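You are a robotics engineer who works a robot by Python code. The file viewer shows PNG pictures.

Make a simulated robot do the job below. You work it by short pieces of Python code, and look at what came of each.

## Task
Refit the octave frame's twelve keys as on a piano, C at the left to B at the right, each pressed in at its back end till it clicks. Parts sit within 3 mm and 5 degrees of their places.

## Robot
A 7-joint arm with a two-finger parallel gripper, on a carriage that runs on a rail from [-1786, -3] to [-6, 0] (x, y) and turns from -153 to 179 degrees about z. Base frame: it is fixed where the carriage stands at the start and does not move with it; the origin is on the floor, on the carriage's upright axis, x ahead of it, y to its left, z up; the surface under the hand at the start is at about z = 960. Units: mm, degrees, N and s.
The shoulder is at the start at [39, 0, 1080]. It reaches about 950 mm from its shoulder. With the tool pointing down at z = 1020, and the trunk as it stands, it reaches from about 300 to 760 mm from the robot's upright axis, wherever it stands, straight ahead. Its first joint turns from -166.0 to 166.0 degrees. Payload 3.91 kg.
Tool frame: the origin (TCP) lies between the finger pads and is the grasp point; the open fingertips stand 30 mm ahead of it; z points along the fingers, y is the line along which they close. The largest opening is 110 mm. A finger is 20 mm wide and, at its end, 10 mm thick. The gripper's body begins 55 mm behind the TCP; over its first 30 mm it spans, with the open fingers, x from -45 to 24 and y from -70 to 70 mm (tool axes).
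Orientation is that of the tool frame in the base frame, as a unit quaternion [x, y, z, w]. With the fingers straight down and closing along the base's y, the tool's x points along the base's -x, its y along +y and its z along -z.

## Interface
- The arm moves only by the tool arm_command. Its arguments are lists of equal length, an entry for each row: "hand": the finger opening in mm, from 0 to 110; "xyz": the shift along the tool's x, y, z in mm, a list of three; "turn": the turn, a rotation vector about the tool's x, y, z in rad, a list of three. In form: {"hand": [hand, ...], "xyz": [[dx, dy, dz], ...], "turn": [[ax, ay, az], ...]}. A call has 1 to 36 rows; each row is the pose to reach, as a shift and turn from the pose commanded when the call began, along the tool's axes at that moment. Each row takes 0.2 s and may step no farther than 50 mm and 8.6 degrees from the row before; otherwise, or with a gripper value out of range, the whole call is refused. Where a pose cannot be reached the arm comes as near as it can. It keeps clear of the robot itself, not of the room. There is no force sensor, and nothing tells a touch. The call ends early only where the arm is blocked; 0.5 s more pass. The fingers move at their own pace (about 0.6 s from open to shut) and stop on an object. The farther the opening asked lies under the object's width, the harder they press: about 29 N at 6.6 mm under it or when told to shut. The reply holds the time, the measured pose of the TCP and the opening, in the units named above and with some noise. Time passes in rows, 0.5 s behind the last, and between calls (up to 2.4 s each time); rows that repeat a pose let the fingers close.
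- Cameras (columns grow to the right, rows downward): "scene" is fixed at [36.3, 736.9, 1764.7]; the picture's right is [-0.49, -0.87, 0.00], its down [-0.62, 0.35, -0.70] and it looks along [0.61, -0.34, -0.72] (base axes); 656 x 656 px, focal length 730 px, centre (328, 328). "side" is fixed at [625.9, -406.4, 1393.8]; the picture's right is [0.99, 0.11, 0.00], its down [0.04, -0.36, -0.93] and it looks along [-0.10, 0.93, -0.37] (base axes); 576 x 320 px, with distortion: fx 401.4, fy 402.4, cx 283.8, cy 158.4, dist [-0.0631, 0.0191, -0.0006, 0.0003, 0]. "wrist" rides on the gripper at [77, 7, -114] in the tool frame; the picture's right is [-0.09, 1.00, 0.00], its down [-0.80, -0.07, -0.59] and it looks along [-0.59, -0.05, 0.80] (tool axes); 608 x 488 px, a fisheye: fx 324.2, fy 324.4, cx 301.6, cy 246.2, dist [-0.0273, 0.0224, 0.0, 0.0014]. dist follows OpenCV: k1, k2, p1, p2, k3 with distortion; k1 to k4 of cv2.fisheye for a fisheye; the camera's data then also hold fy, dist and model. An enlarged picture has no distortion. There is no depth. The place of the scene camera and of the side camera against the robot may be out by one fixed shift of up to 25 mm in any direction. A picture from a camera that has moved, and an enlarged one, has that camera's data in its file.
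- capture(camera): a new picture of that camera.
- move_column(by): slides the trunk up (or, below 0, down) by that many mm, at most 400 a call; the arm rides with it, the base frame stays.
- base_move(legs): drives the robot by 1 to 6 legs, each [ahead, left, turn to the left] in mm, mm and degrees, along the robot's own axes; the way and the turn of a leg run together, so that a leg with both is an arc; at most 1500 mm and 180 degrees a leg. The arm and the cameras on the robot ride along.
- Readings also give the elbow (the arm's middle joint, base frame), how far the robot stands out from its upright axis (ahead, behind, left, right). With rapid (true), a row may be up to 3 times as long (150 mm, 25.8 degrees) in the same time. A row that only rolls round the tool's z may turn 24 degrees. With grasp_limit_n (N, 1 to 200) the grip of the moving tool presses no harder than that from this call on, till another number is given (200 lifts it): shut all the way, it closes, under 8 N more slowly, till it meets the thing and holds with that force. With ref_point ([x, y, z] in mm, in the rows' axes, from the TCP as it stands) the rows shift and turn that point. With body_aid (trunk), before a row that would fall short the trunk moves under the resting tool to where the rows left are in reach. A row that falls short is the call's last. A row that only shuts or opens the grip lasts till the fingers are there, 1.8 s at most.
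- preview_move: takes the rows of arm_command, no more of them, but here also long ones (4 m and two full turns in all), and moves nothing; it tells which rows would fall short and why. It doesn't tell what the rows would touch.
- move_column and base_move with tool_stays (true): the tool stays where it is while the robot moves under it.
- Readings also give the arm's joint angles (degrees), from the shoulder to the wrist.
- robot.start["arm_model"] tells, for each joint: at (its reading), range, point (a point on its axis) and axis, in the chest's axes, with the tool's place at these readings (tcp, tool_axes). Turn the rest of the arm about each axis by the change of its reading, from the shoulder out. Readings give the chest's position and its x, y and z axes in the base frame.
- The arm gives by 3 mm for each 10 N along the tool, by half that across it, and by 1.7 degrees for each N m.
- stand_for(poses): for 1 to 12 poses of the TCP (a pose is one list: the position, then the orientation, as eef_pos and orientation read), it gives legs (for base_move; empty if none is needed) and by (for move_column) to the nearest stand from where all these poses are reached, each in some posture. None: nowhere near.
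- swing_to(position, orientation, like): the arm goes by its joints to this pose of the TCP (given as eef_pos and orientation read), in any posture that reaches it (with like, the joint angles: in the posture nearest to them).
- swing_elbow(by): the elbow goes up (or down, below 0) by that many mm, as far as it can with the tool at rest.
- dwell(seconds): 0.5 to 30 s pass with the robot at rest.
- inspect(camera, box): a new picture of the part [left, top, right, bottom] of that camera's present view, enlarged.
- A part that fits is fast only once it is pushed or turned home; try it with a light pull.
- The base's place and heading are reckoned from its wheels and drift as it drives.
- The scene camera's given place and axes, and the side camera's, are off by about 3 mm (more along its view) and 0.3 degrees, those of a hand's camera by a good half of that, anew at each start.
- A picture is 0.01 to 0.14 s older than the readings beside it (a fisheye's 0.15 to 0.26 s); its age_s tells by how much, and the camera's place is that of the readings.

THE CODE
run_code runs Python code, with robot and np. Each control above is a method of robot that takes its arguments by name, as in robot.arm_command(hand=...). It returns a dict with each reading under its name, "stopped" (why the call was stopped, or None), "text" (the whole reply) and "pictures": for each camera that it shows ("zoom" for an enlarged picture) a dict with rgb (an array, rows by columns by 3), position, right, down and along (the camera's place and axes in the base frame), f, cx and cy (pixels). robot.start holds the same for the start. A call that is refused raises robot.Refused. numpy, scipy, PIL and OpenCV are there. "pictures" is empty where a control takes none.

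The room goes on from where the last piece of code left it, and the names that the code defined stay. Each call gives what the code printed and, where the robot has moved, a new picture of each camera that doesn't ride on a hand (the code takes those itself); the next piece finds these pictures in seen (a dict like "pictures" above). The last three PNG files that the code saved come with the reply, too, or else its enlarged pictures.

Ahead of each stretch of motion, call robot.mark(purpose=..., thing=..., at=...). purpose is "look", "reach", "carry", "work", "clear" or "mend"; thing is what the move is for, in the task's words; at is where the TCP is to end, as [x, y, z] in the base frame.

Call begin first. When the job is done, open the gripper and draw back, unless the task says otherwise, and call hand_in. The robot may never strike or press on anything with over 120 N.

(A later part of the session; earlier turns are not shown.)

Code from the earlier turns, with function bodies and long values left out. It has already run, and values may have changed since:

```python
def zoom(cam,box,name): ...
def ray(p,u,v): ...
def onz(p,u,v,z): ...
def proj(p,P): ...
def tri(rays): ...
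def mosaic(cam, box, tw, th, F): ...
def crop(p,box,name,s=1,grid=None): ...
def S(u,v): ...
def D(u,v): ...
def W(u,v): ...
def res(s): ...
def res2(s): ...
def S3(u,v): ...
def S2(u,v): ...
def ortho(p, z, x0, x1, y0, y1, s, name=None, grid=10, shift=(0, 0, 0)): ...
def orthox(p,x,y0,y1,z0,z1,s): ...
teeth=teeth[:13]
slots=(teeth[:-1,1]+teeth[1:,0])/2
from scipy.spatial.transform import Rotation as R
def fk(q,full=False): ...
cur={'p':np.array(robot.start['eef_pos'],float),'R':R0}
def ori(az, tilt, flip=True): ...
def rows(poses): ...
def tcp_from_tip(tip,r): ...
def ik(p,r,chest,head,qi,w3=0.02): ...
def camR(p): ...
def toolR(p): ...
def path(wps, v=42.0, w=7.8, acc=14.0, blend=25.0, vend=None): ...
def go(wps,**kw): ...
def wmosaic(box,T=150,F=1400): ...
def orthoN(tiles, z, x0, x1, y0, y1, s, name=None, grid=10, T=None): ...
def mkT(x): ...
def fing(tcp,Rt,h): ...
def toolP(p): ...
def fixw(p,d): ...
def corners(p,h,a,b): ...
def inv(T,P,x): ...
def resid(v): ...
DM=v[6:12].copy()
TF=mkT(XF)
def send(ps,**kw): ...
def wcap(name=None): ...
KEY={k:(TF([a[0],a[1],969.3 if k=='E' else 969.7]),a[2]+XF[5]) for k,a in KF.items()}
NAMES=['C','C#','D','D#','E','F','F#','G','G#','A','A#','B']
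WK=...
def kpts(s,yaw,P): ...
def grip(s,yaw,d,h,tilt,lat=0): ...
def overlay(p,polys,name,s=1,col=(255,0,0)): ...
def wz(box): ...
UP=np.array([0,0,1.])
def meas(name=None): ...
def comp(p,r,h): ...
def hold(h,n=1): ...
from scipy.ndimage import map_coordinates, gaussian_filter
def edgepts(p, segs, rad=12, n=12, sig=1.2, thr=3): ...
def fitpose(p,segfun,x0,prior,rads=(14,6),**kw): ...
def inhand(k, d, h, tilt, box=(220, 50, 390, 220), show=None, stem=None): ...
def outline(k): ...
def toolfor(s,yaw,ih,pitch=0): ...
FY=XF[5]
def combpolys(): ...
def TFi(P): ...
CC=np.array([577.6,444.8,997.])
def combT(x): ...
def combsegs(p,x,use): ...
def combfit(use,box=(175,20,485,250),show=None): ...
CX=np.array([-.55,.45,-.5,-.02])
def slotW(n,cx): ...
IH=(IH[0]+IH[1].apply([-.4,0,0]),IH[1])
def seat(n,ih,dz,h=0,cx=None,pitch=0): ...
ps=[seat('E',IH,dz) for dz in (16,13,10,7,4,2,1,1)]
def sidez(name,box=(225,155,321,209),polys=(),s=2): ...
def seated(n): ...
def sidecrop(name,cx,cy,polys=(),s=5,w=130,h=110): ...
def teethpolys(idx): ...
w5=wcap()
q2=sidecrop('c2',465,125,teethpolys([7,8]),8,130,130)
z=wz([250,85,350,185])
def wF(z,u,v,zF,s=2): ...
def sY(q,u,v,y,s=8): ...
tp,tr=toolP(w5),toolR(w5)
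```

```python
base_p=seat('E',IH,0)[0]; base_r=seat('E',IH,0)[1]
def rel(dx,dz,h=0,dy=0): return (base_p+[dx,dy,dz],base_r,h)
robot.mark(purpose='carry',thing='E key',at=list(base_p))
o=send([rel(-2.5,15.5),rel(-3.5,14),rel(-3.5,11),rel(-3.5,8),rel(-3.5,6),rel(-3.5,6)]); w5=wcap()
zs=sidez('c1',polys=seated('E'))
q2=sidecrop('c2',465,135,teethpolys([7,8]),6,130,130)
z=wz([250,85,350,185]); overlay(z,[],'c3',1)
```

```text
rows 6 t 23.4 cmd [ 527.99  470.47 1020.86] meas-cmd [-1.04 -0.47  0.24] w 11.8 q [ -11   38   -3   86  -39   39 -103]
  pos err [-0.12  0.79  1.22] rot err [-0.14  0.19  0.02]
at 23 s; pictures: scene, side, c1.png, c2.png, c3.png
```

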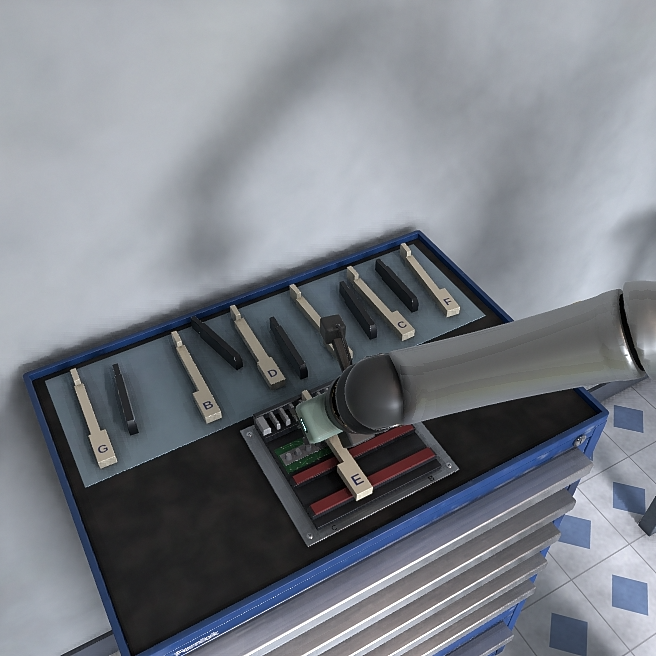

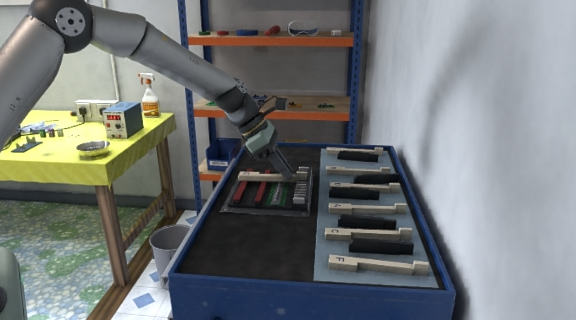

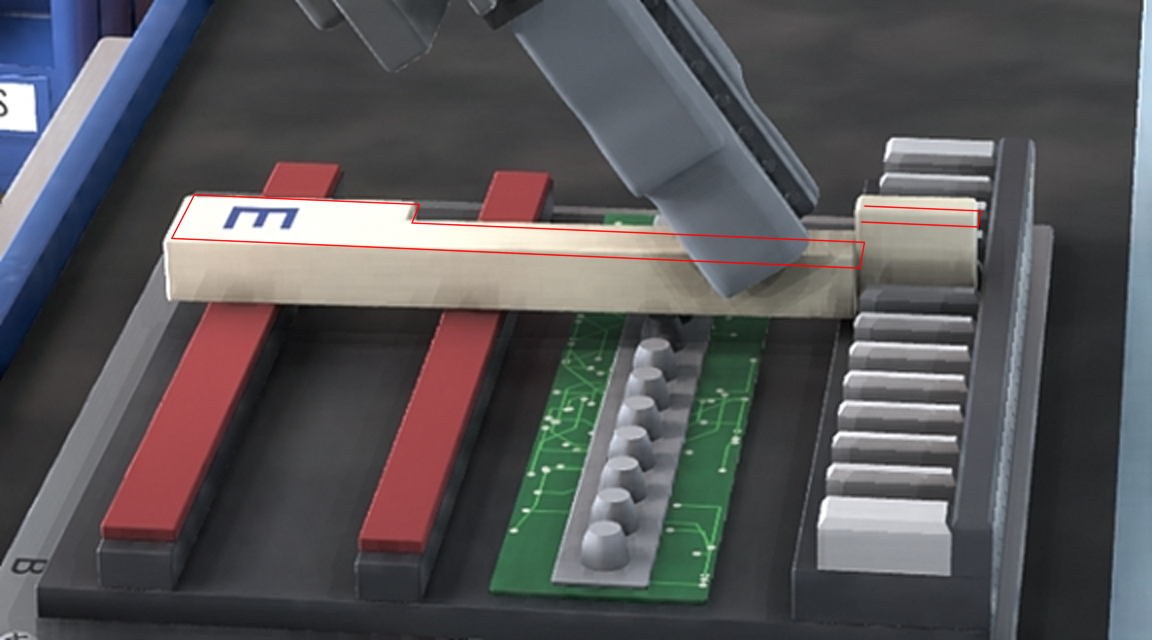

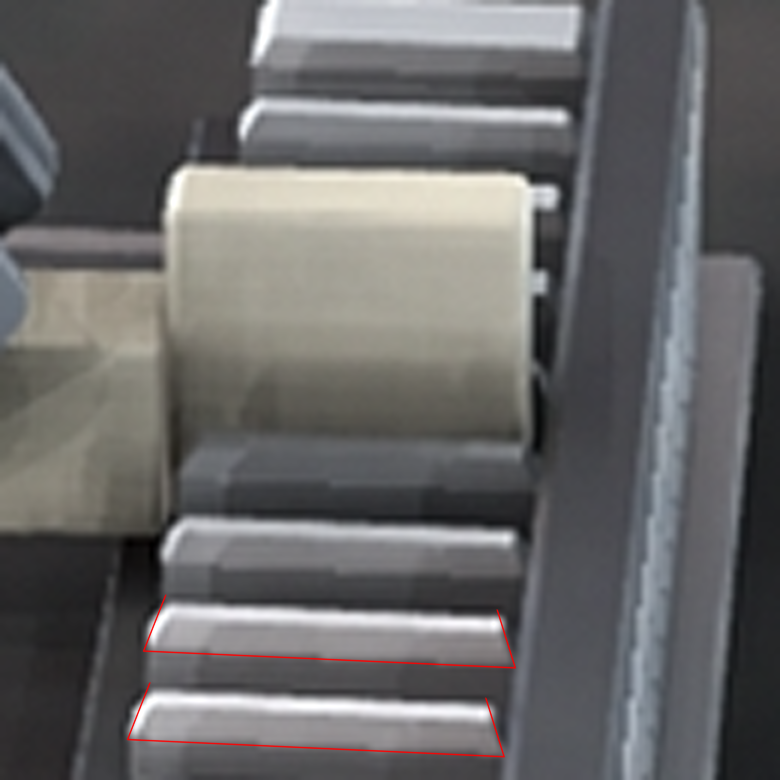

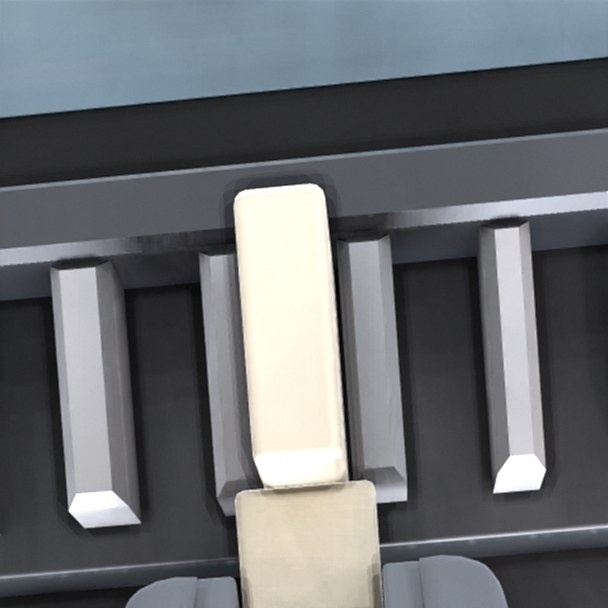

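```python
robot.mark(purpose='work',thing='E key',at=list(base_p+[-2.5,0,3.5]))
o=send([rel(-2.3,5),rel(-2.3,3),rel(-2.3,1),rel(-2.3,-1.5),rel(-2.3,-1.5)]); w5=wcap()
zs=sidez('c1',polys=seated('E'))
q2=sidecrop('c2',465,135,teethpolys([7,8]),6,130,130)
z=wz([250,85,350,185]); overlay(z,[],'c3',1)
```

```text
rows 5 t 24.5 cmd [ 529.19  470.47 1013.36] meas-cmd [-0.84 -0.77  6.44] w 11.8 q [ -11   38   -4   86  -40   38 -102]
  pos err [-1.75  0.11  6.16] rot err [ 0.04 -0.26 -0.01]
at 25 s; pictures: scene, side, c1.png, c2.png, c3.png
```

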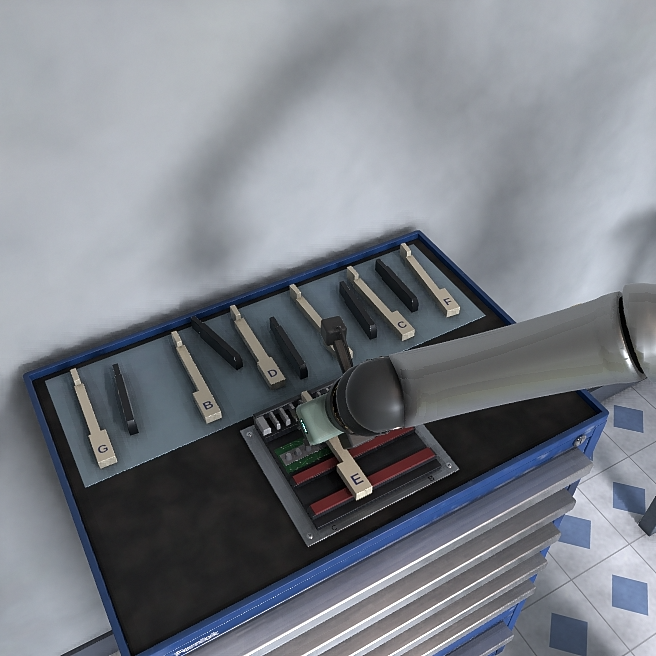

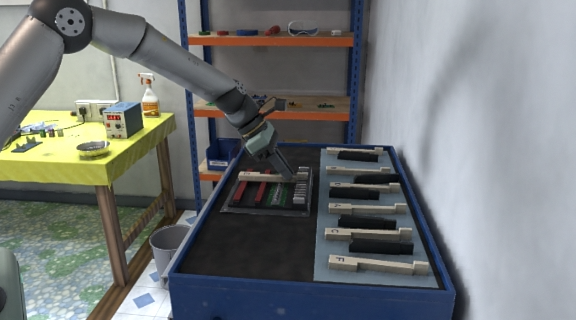

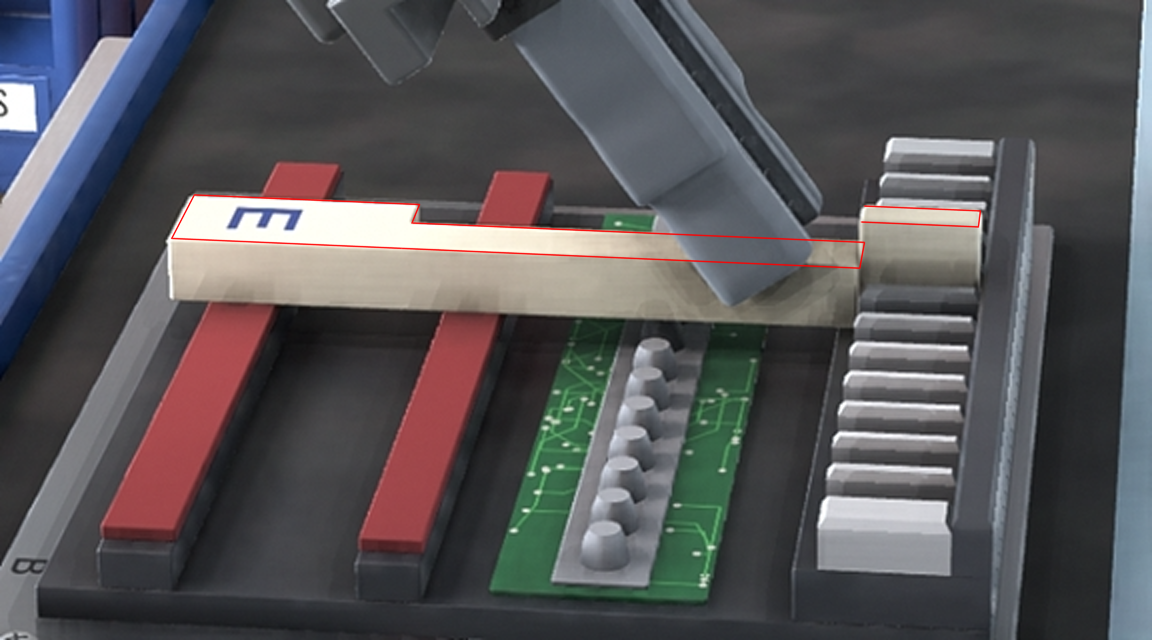

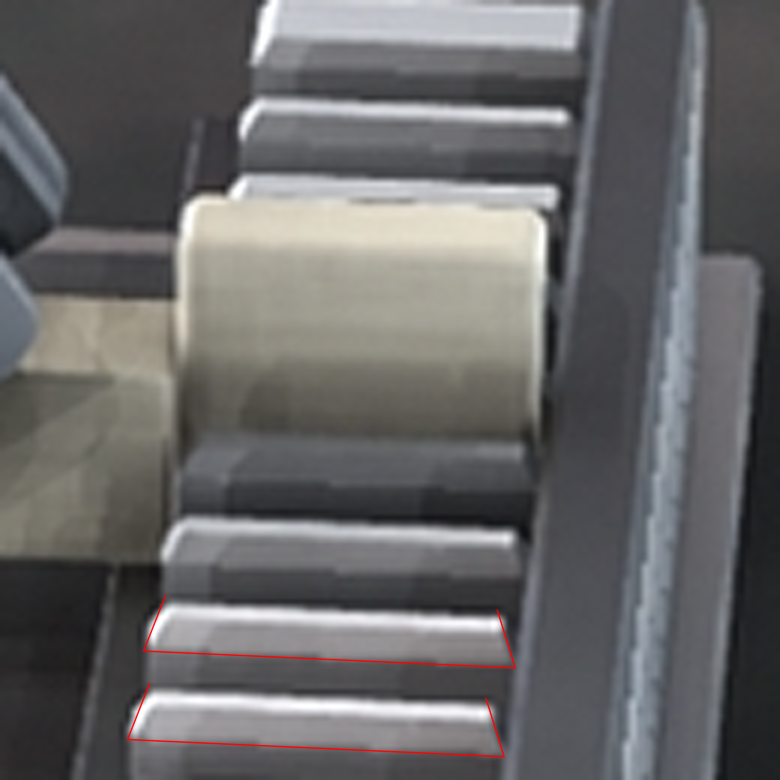

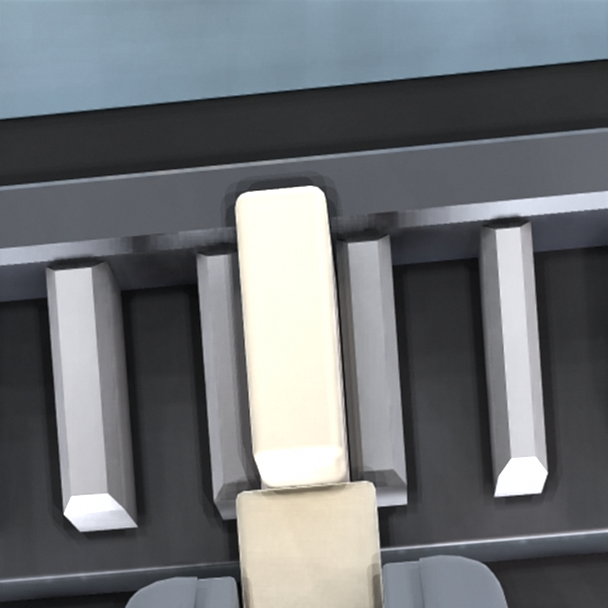

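```python
o=send([rel(-2.3,3),rel(-2.3,7.5),rel(-2.3,7.5)]); w5=wcap()
zs=sidez('c1',polys=seated('E'))
q2=sidecrop('c2',465,135,teethpolys([7,8]),6,130,130)
```

```text
rows 3 t 25.2 cmd [ 529.19  470.47 1022.36] meas-cmd [-0.74 -0.77 -2.46] w 11.8 q [ -11   38   -4   86  -40   38 -103]
  pos err [-0.76 -0.57 -2.55] rot err [ 0.   -0.3   0.08]
at 25 s; pictures: scene, side, c1.png, c2.png
```

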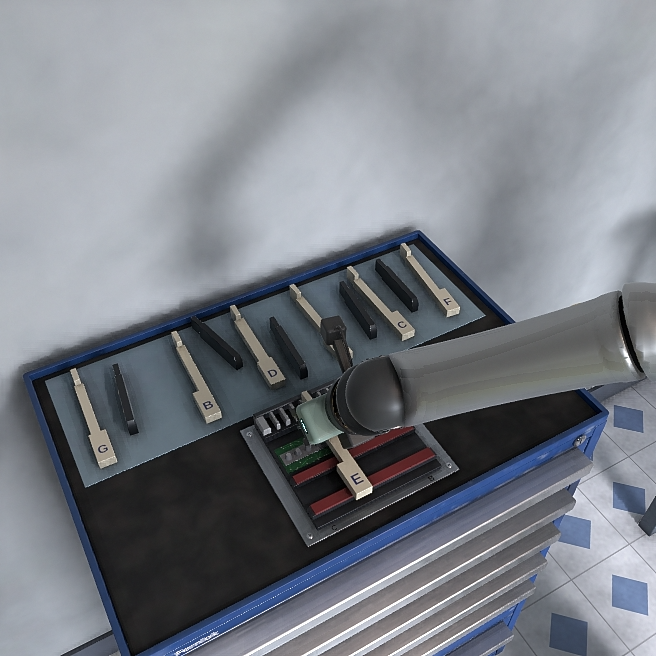

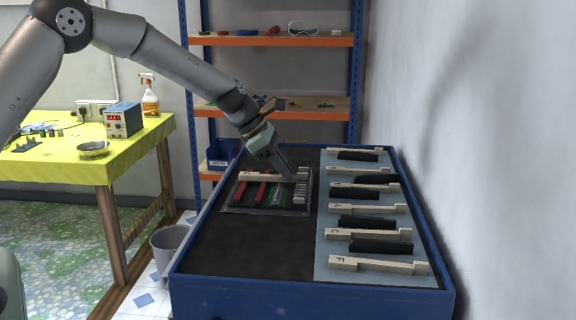

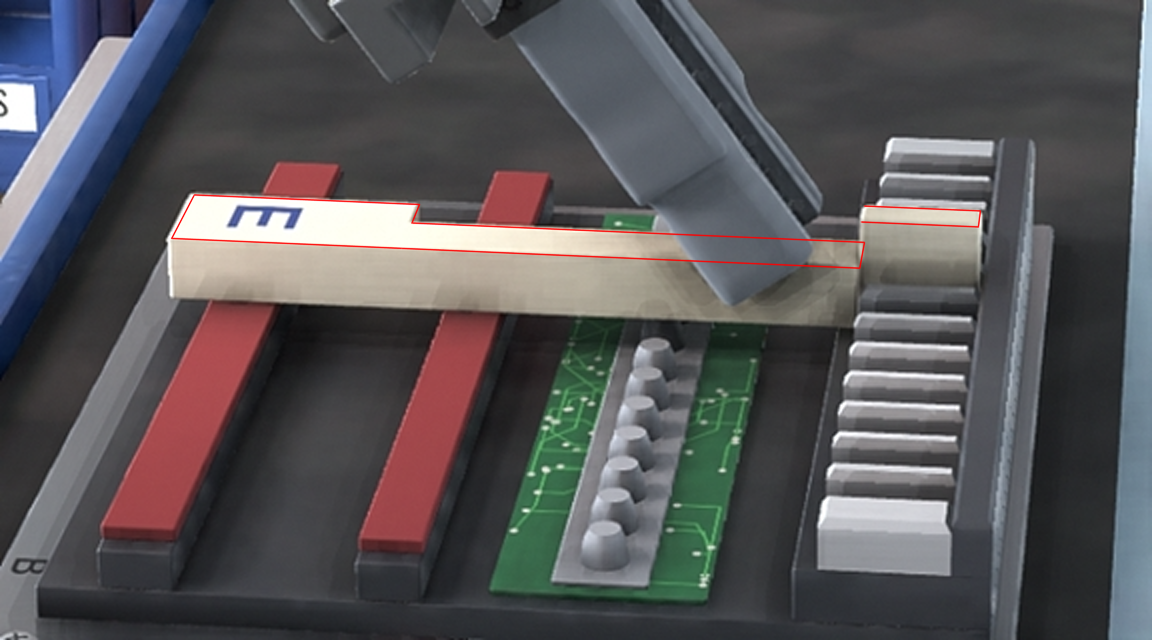

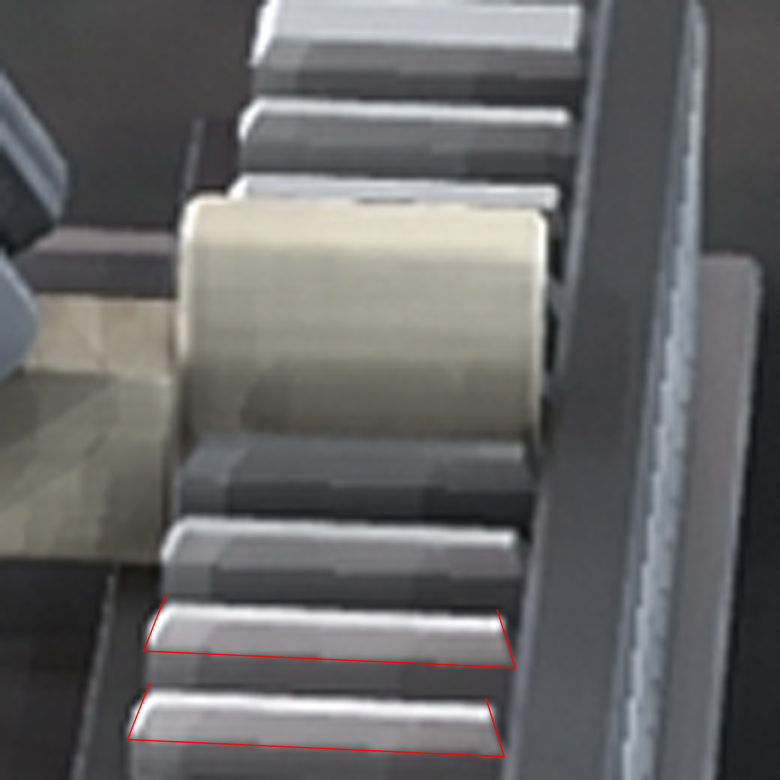

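```python
FF=np.array([-2.3,-0.2,0.2])    # usual arrival error
def ff(p,r,h): return (np.array(p)-FF,r,h)
def release(h):
    return [(cur['p']-UP*1.5,cur['R'],h)]
def pickpath(k,d,h,tilt,op,zc=1022,pose=None,h0=None):
    s,yaw=pose or KEY[k]; gp,gr=grip(s,yaw,d,h,tilt)
    low=lambda p,r: (p+r.apply([-10,0,30]))[2]
    up1=max(zc-low(cur['p'],cur['R']),10); up2=max(zc-low(gp,gr),30)
    ps=path([(cur['p']+UP*(up1+8),cur['R'],cur['h']),ff(gp+UP*(up2+5),gr,op),ff(gp,gr,op)],blend=22,vend=4.5)
    return ps+[(ps[-1][0],ps[-1][1],0.)],gp
robot.mark(purpose='clear',thing='E key',at=list(cur['p']+UP*40))
o=send(release(20))
GR={'D':(68.5,2,35)}
ps,gp=pickpath('D',*GR['D'],25)
print(robot.preview_move(**rows(ps))['text'])
robot.mark(purpose='reach',thing='D key',at=list(gp))
o=send(ps); w=wcap('w'); print(toolP(w)-gp)
zs=sidez('c1',box=(225,155,321,209),polys=seated('E'),s=1)
```

```text
rows 1 t 26.0 cmd [ 529.19  470.47 1020.86] meas-cmd [-1.34 -1.17 -1.06] w 19.9 q [ -11   38   -4   86  -40   38 -103]
every row is in reach
rows 13 t 29.2 cmd [705.54 479.61 993.26] meas-cmd [-0.19  0.69 -1.16] w 14.7 q [   3   65    4   38  -32   52 -126]
  pos err [ 0.38  0.27 -1.92] rot err [ 0.01 -0.02  0.03]
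[ 2.68  0.47 -2.12]
at 29 s; pictures: scene, side, w.png, c1.png
```

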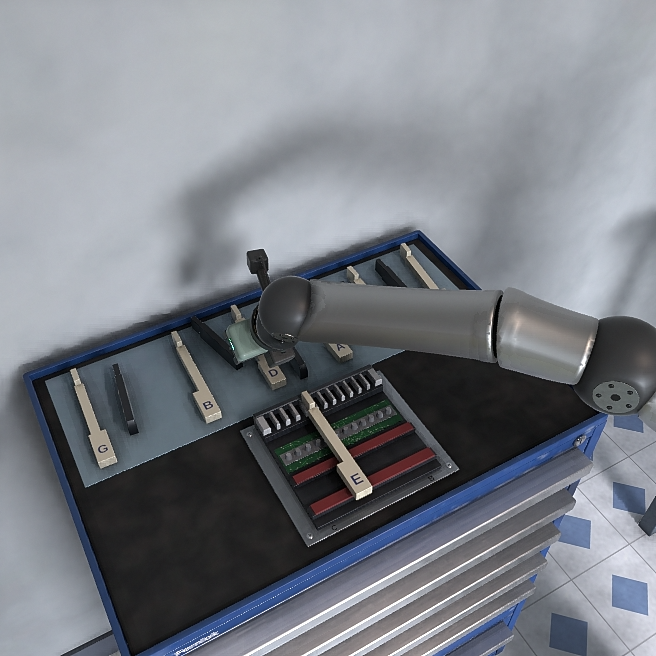

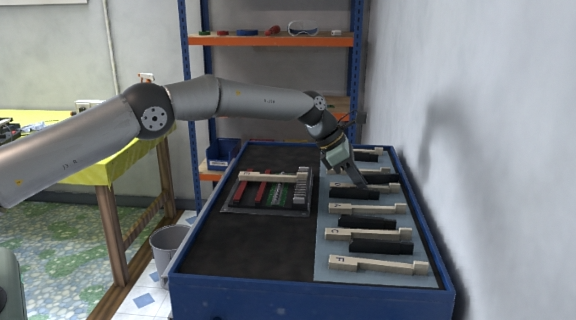

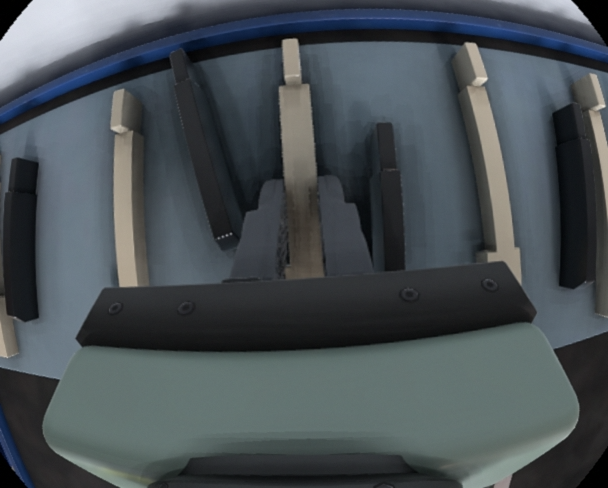

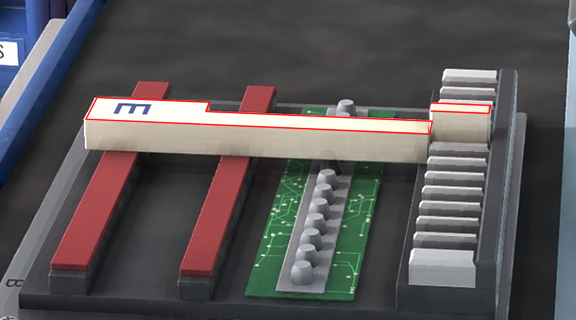

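```python
def keysegs(k,s,yaw,d,pitch=0):
    Rk=R.from_euler('z',yaw,degrees=True)*R.from_euler('y',pitch,degrees=True)
    if k in WK:
        w=WK[k][0]/2
        L=[([2,4,23],[22,4,23],1),([22,-4,23],[2,-4,23],1),([23.7,3,23],[23.7,-3,23],1)]
        if d>35: L+=[([-(d-22),w,13.7],[-1,w,13.7],1),([-1,-w,13.7],[-(d-22),-w,13.7],1)]
    else:
        L=[([2,4,22.6],[22,4,22.6],-1),([22,-4,22.6],[2,-4,22.6],-1),([23.7,3,23],[23.7,-3,23],-1)]
    return [(s+Rk.apply(a),s+Rk.apply(b),c) for a,b,c in L]
def inhand(k,d,box=(205,10,395,200),show=None,pose=None):
    z0=robot.inspect(camera='wrist',box=list(box))['pictures']['zoom']; z=fixw(z0,DM)
    tp,tr=toolP(z0),toolR(z0); s0,y0=pose or KEY[k]
    ty=np.degrees(np.arctan2(*tr.apply([0,1,0])[[0,1]]*[1,-1]))
    x,n,e=fitpose(z,lambda x:keysegs(k,s0+[x[0],x[1],0],ty+x[2],d),np.zeros(3),[3,3,.3 if d>35 and k in WK else .1],rads=(14,5))
    s=s0+[x[0],x[1],0]; Rk=R.from_euler('z',ty+x[2],degrees=True)
    low=Rk.inv().apply(tp+tr.apply([-10,0,30])-s)
    print('  key shift, yaw vs tool',x,n,'res %.2f'%e,'low edge in key frame',low)
    if show: overlay(z,[kpts(s,ty+x[2],l) for l in outline(k)],show,1)
    return tr.inv().apply(s-tp),tr.inv()*Rk
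def carrypath(n,ih,dx=-2.5,dz=17,lift=55):
    hp,hr=toolfor(slotW(n,CX)+[dx,0,dz],FY+CX[3],ih)
    ps=path([(cur['p']+UP*lift,cur['R'],0),ff(hp+UP*20,hr,0),ff(hp,hr,0)],blend=25,vend=3.5)
    return ps+[ps[-1]],hp
FF=np.array([-1.,-0.2,0.2])
IH=inhand('D',68.5,show='c1')
ps,hp=carrypath('D',IH)
print(robot.preview_move(**rows(ps))['text'])
robot.mark(purpose='carry',thing='D key',at=list(hp-UP*17))
o=send(ps); w=meas()
def heldpolys(k,ih,p,F=False):
    tp,tr=toolP(p),toolR(p); L=[tp+tr.apply(ih[0]+ih[1].apply(l)) for l in outline(k)]
    return [TFi(l) for l in L] if F else L
zs=sidez('c2',polys=heldpolys('D',IH,w,True))
use=[(i,'lrbf') for i in range(13) if i not in (2,3,4,5)]
z=wz([195,0,445,220]); cx,n,e=fitpose(z,lambda x:combsegs(z,x,use),np.zeros(4),[3,3,2,.5],rads=(6,3),n=6,sig=.8); print(cx,n,e)
overlay(z,[np.array(s[:2]) for s in combsegs(z,cx,use)]+heldpolys('D',IH,w),'c3',2)
```

```text
key shift, yaw vs tool [-0.92  0.14 -0.23] 60 res 0.33 low edge in key frame [-64.89   0.17  -0.12]
every row is in reach
rows 14 t 32.1 cmd [ 486.26  498.01 1029.04] meas-cmd [ 0.39 -1.21 -0.04] w 14.7 q [-16  37  -3  87 -41  42 -98]
  pos err [-0.9  -0.53 -0.63] rot err [-0.27 -0.16 -0.12]
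[-0.89  0.55  3.72  0.25] 106 0.8915552791220547
at 32 s; pictures: scene, side, c1.png, c2.png, c3.png
```

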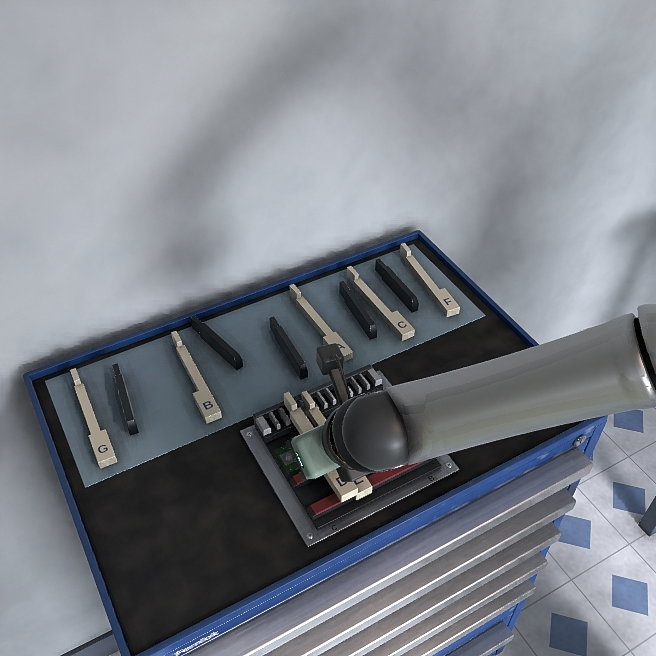

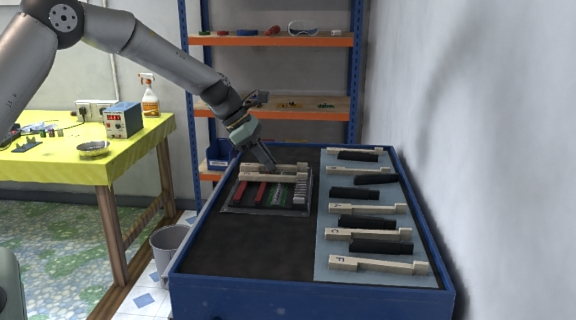

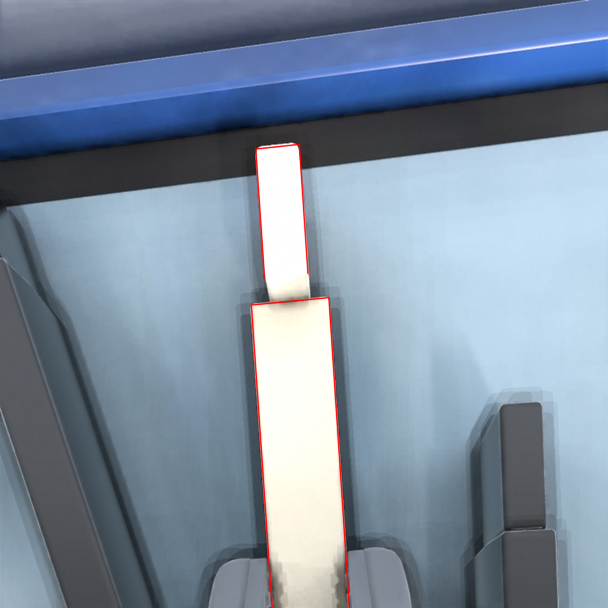

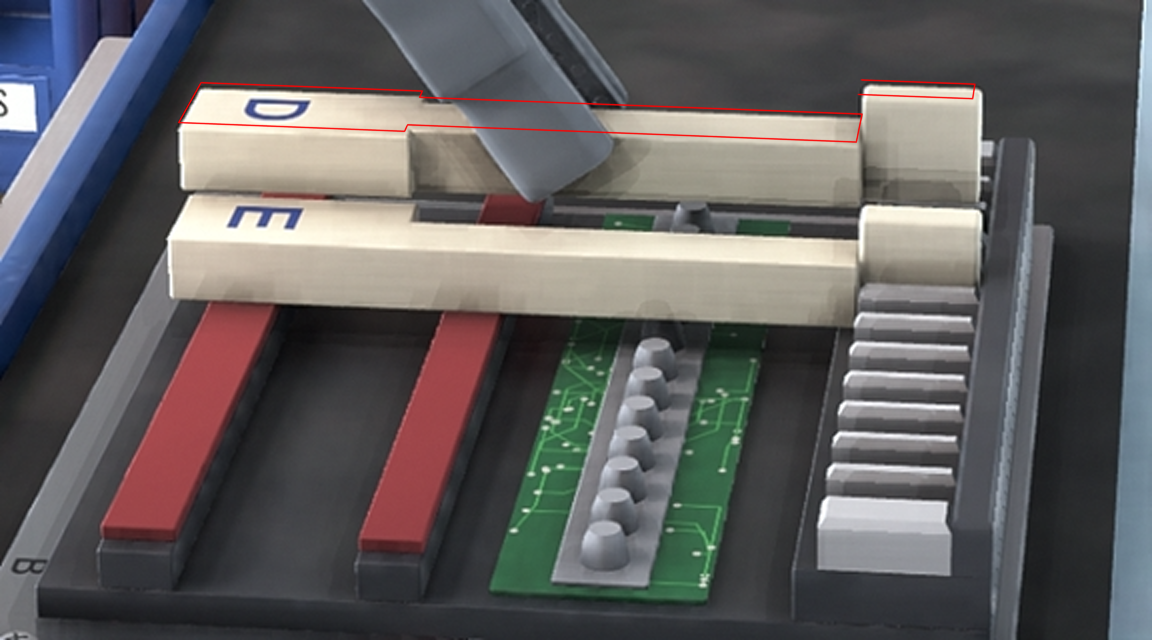

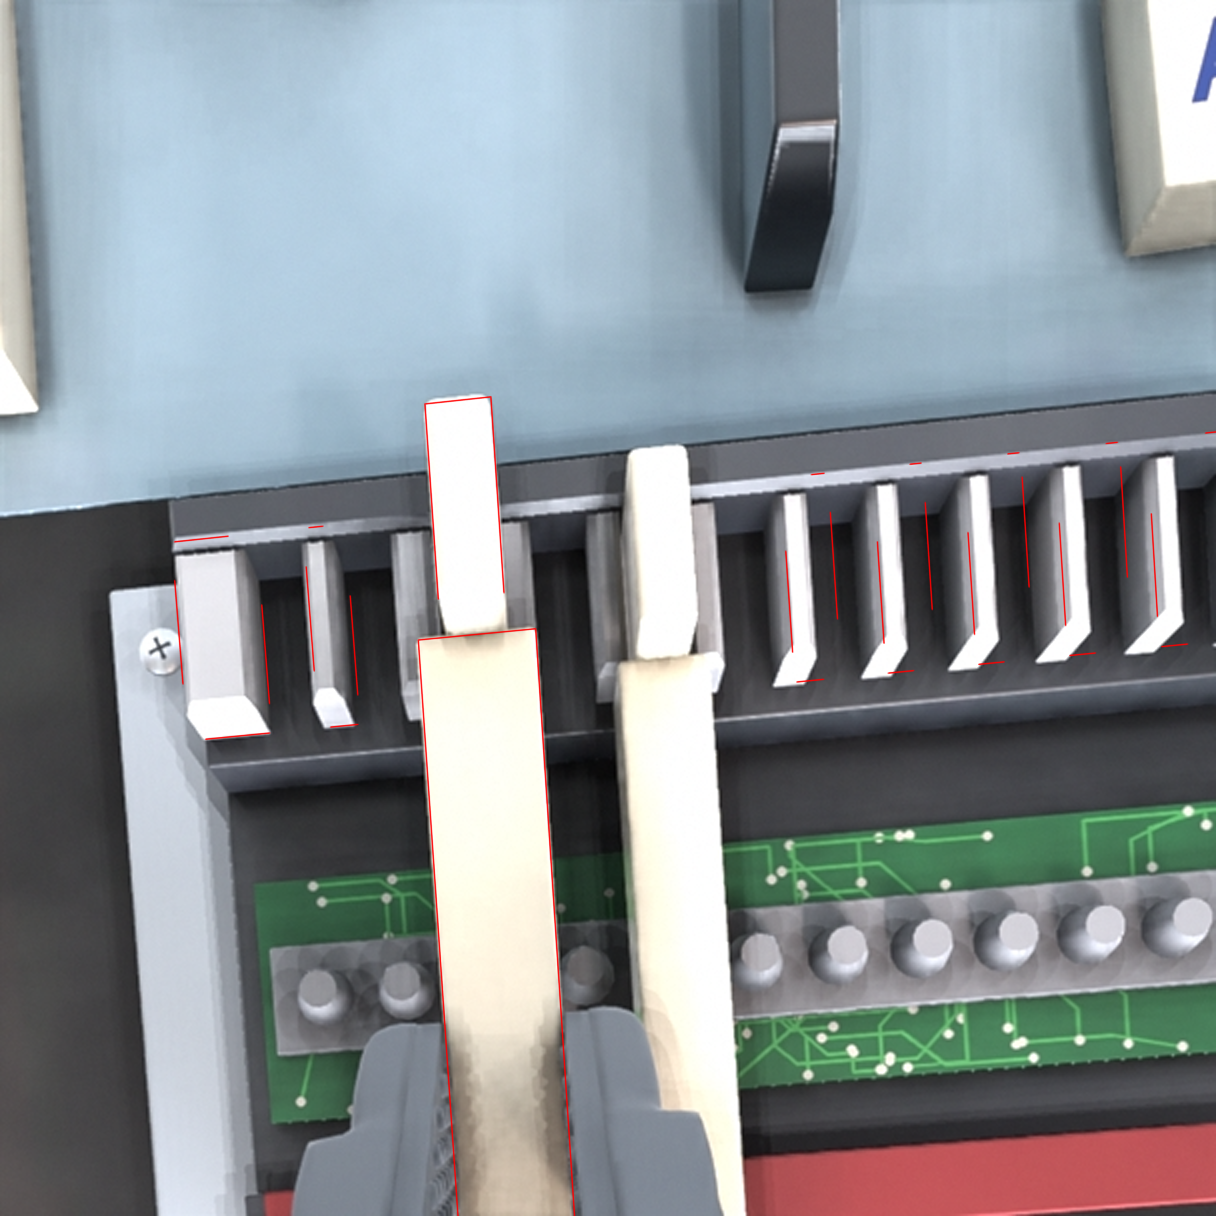

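```python
def combfit(z,use):
    best=None
    for dz in (-6,-4,-2,0,2):
        for dy in (-.5,.5,1.5):
            x0=np.array([-.6,dy,dz,0])
            try: x,n,e=fitpose(z,lambda x:combsegs(z,x,use),x0,[3,3,3,.5],rads=(5,2.5),n=5,sig=.8)
            except Exception: continue
            sc=n/(e+.3)
            if best is None or sc>best[0]: best=(sc,x,n,e)
    print('  comb',best[1],best[2],'res %.2f'%best[3]); return best[1]
cx=combfit(z,use)
overlay(z,[np.array(s[:2]) for s in combsegs(z,cx,use)]+heldpolys('D',IH,w),'c3',2)
print(z['age_s'])
```

```text
comb [-2.88  2.2  -3.25  0.02] 97 res 0.28
0.252
at 32 s; pictures: c3.png
```

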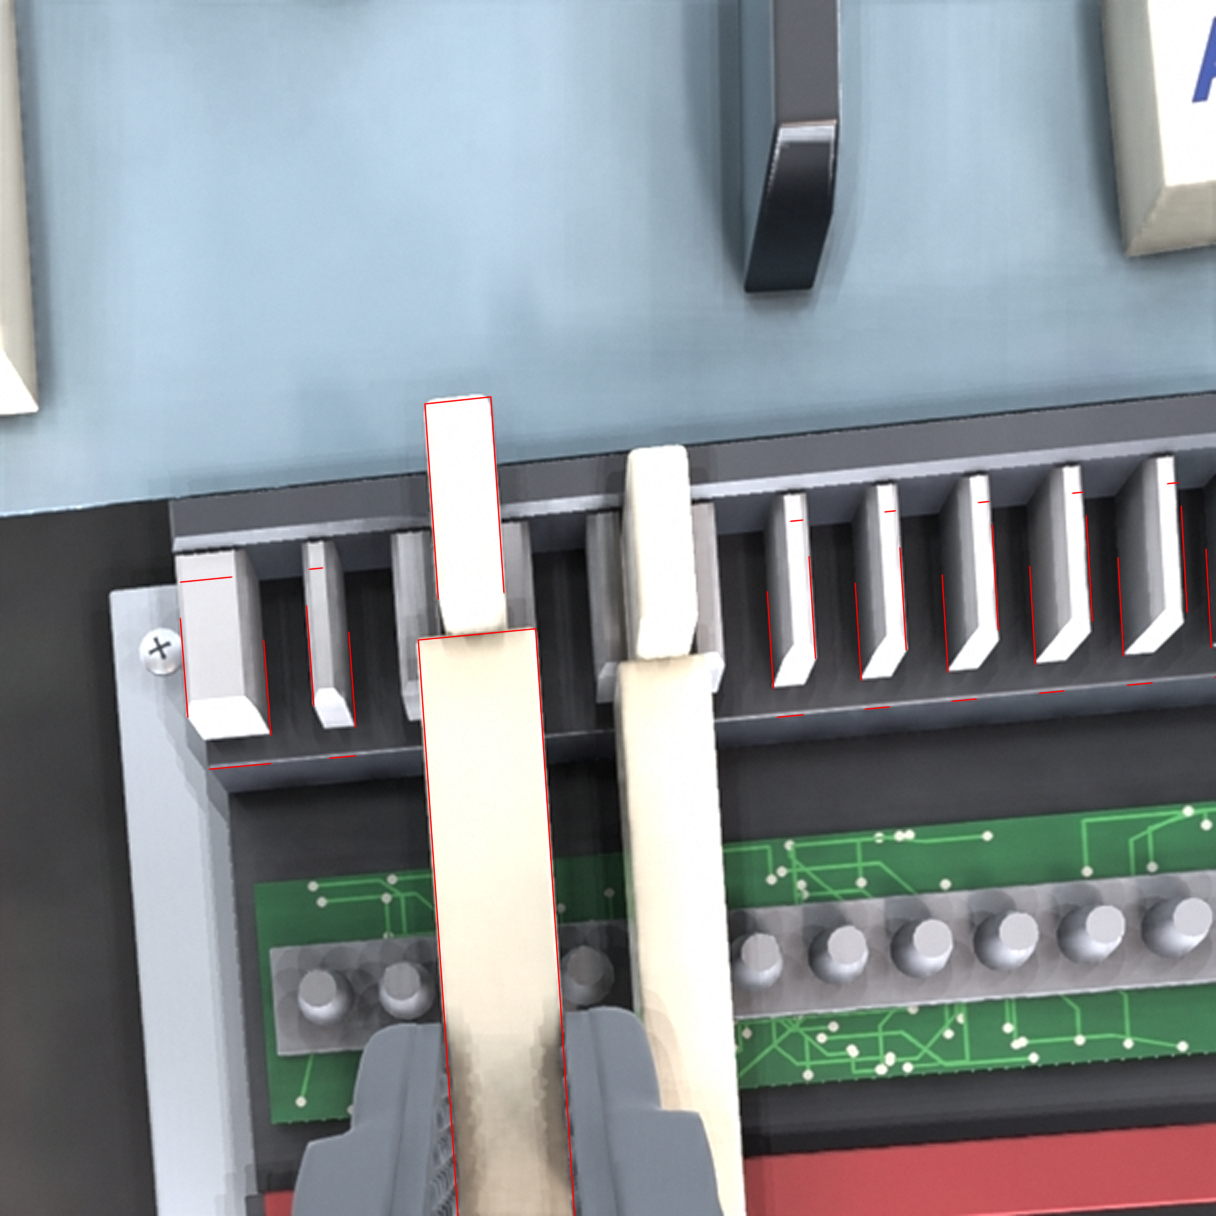

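```python
def combfit(z,use):
    best=None
    for dz in (-4,-2,0,2):
      for dx in (-1.5,0,1.5):
        for dy in (-.7,.5,1.7):
            x0=np.array([dx,dy,dz,0])
            try: x,n,e=fitpose(z,lambda x:combsegs(z,x,use),x0,[3,3,3,.5],rads=(4.5,2.5),n=4,sig=.8,thr=8)
            except Exception: continue
            sc=n/(e+1.)
            if best is None or sc>best[0]: best=(sc,x,n,e)
    print('  comb',best[1],best[2],'res %.2f'%best[3]); return best[1]
cx=combfit(z,use)
o=robot.dwell(seconds=0.5); w=meas()
z=wz([195,0,445,220]); cx=combfit(z,use)
overlay(z,[np.array(s[:2]) for s in combsegs(z,cx,use)]+heldpolys('D',IH,w),'c3',2)
```

```text
comb [ 1.75  2.24 -3.18 -0.01] 75 res 0.26
  pos err [-1.   -0.58 -0.53] rot err [-0.25 -0.16 -0.09]
  comb [ 2.8  -0.43 -6.58 -0.  ] 78 res 0.27
at 33 s; pictures: scene, side, c3.png
```

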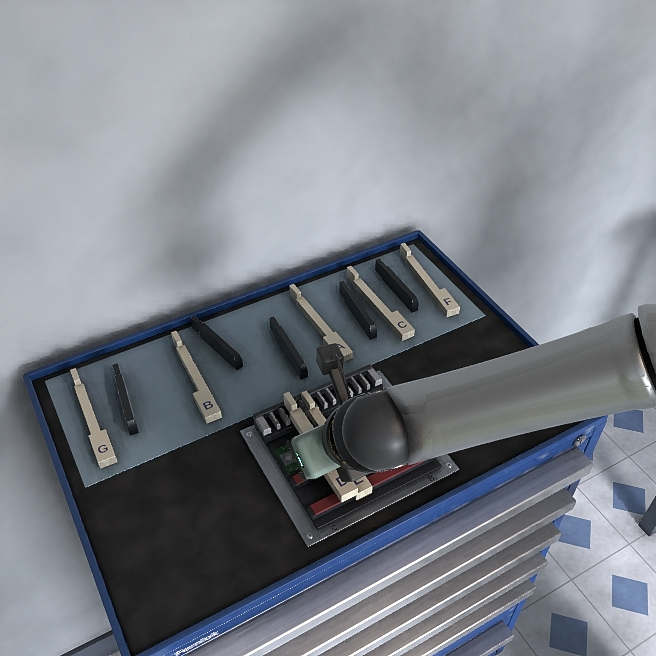

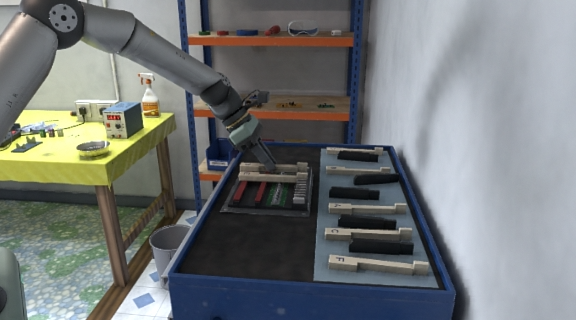

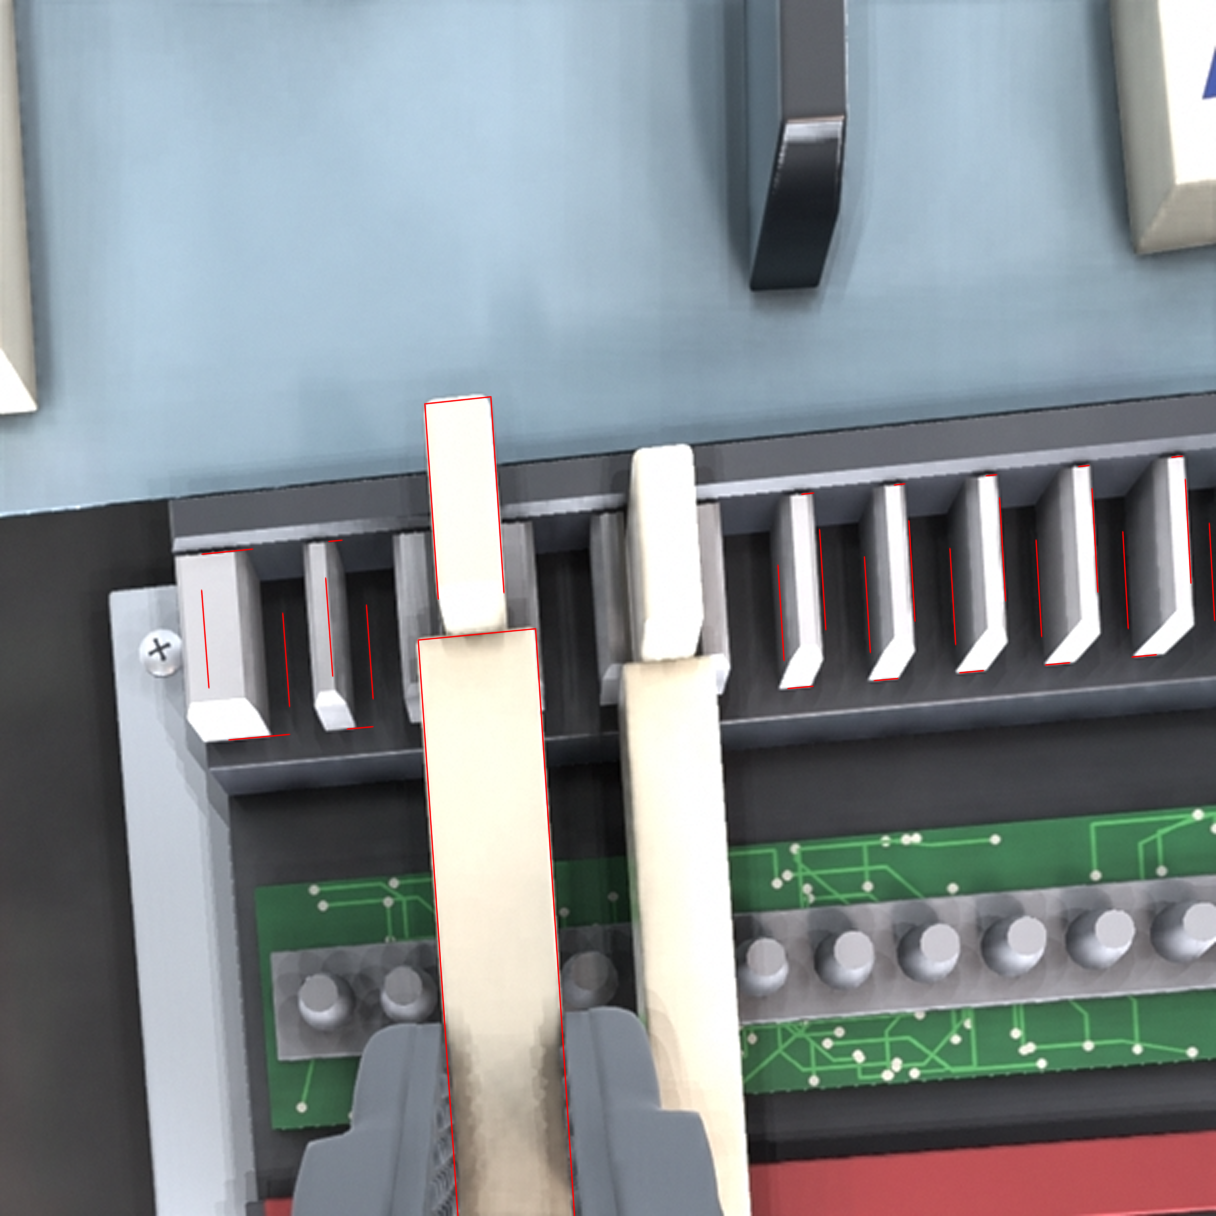

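```python
def combfit(z,use,rng=3.5):
    g=gaussian_filter(np.sqrt(z['rgb'].astype(float).mean(2)),1.0); gy,gx=np.gradient(g); H,Wd=g.shape
    sg=combsegs(z,np.zeros(4),use); P=[];N=[]
    for a,b,pol in sg:
        L=np.linalg.norm(a-b); ts=np.linspace(.1,.9,6 if L>12 else 4); Q=np.outer(1-ts,a)+np.outer(ts,b); uv=proj(z,Q)
        if uv.min()<20 or uv.max()>H-20: continue
        d=uv[-1]-uv[0]; d/=np.linalg.norm(d); P+=list(Q); N+=[[-d[1],d[0]]]*len(ts)
    P=np.array(P); N=np.array(N)
    G=np.array(np.meshgrid(np.arange(-rng,rng+.1,.25),np.arange(-rng,rng+.1,.25),np.arange(-5,3.1,.5))).reshape(3,-1).T
    uv=proj(z,(P[None]+G[:,None]).reshape(-1,3)).reshape(len(G),len(P),2); c=[uv[...,1],uv[...,0]]
    sc=np.clip(map_coordinates(gx,c,order=1)*N[:,0]+map_coordinates(gy,c,order=1)*N[:,1],-.2,.8).mean(1)
    x0=np.r_[G[np.argmax(sc)],0]
    x,n,e=fitpose(z,lambda x:combsegs(z,x,use),x0,[1,1,1,.5],rads=(2.5,2),n=5,sig=.8,thr=5)
    print('  comb',x,'grid',x0[:3],'score %.2f'%sc.max(),n,'res %.2f'%e); return x
cx=combfit(z,use)
overlay(z,[np.array(s[:2]) for s in combsegs(z,cx,use)]+heldpolys('D',IH,w),'c3',2)
def report(n,ih,p,cx):
    tp,tr=toolP(p),toolR(p); s=tp+tr.apply(ih[0]); Rk=tr*ih[1]
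    e=(R.from_euler('z',-(FY+cx[3]),degrees=True)*Rk).as_rotvec(degrees=True)
    print('  shoulder - slot',s-slotW(n,cx),'key rot',e)
report('D',IH,w,cx)
```

```text
comb [-0.13  1.7  -1.46  0.18] grid [ 0.    1.75 -1.5 ] score 0.69 119 res 0.79
  shoulder - slot [-2.68 -1.83 17.44] key rot [-0.25 -0.16 -0.29]
at 33 s; pictures: c3.png
```

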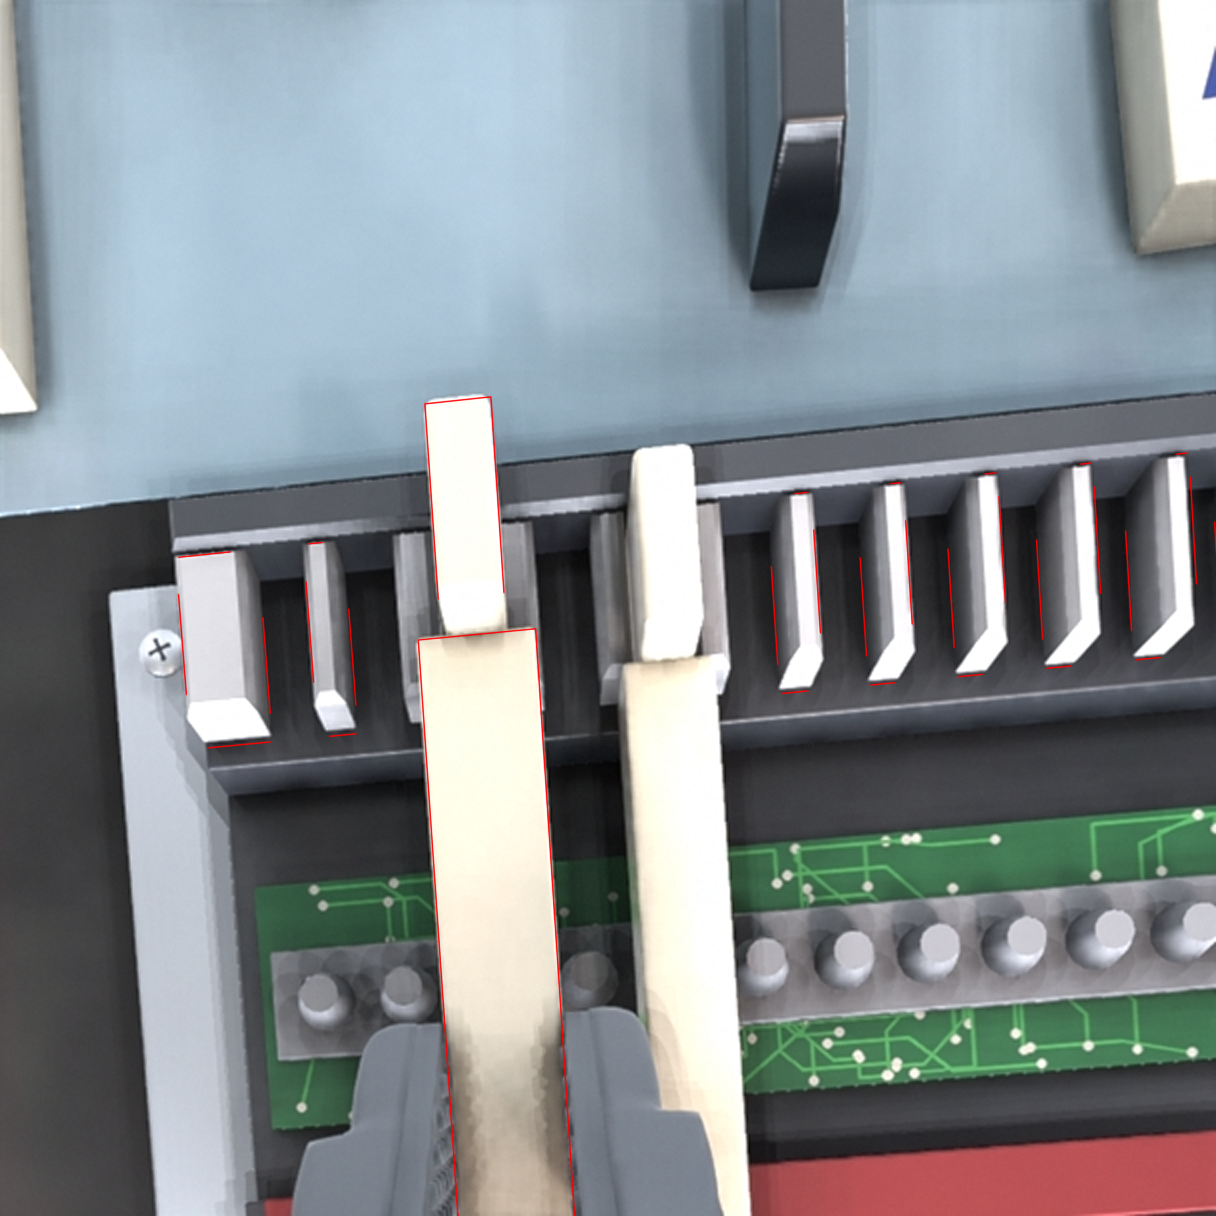

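```python
def combT(x):
    rv=np.radians([x[4],x[5],x[3]]) if len(x)>4 else np.radians([0,0,x[3]])
    Rr=R.from_rotvec(rv)
    return lambda P: TF(Rr.apply(np.array(P,float)-CC)+CC)+x[:3]
use2=use+[(2,'lb'),(3,'rb'),(4,'lb'),(5,'b')]
x,n,e=fitpose(z,lambda x:combsegs(z,x,use2),np.r_[cx,0,0],[2,2,3,.5,1,.3],rads=(4,3,2),n=6,sig=.8,thr=5); print(x,n,e)
overlay(z,[np.array(s[:2]) for s in combsegs(z,x,use2)]+heldpolys('D',IH,w),'c3',2)
report('D',IH,w,x)
zc=robot.inspect(camera='scene',box=[245,385,375,515])['pictures']['zoom']
overlay(zc,heldpolys('D',IH,w,True),'c2',2)
```

```text
[-0.39  1.69 -1.31  0.18  0.2  -0.01] 169 0.3539465498841933
  shoulder - slot [-2.42 -1.85 17.13] key rot [-0.25 -0.16 -0.29]
at 33 s; pictures: c3.png, c2.png
```

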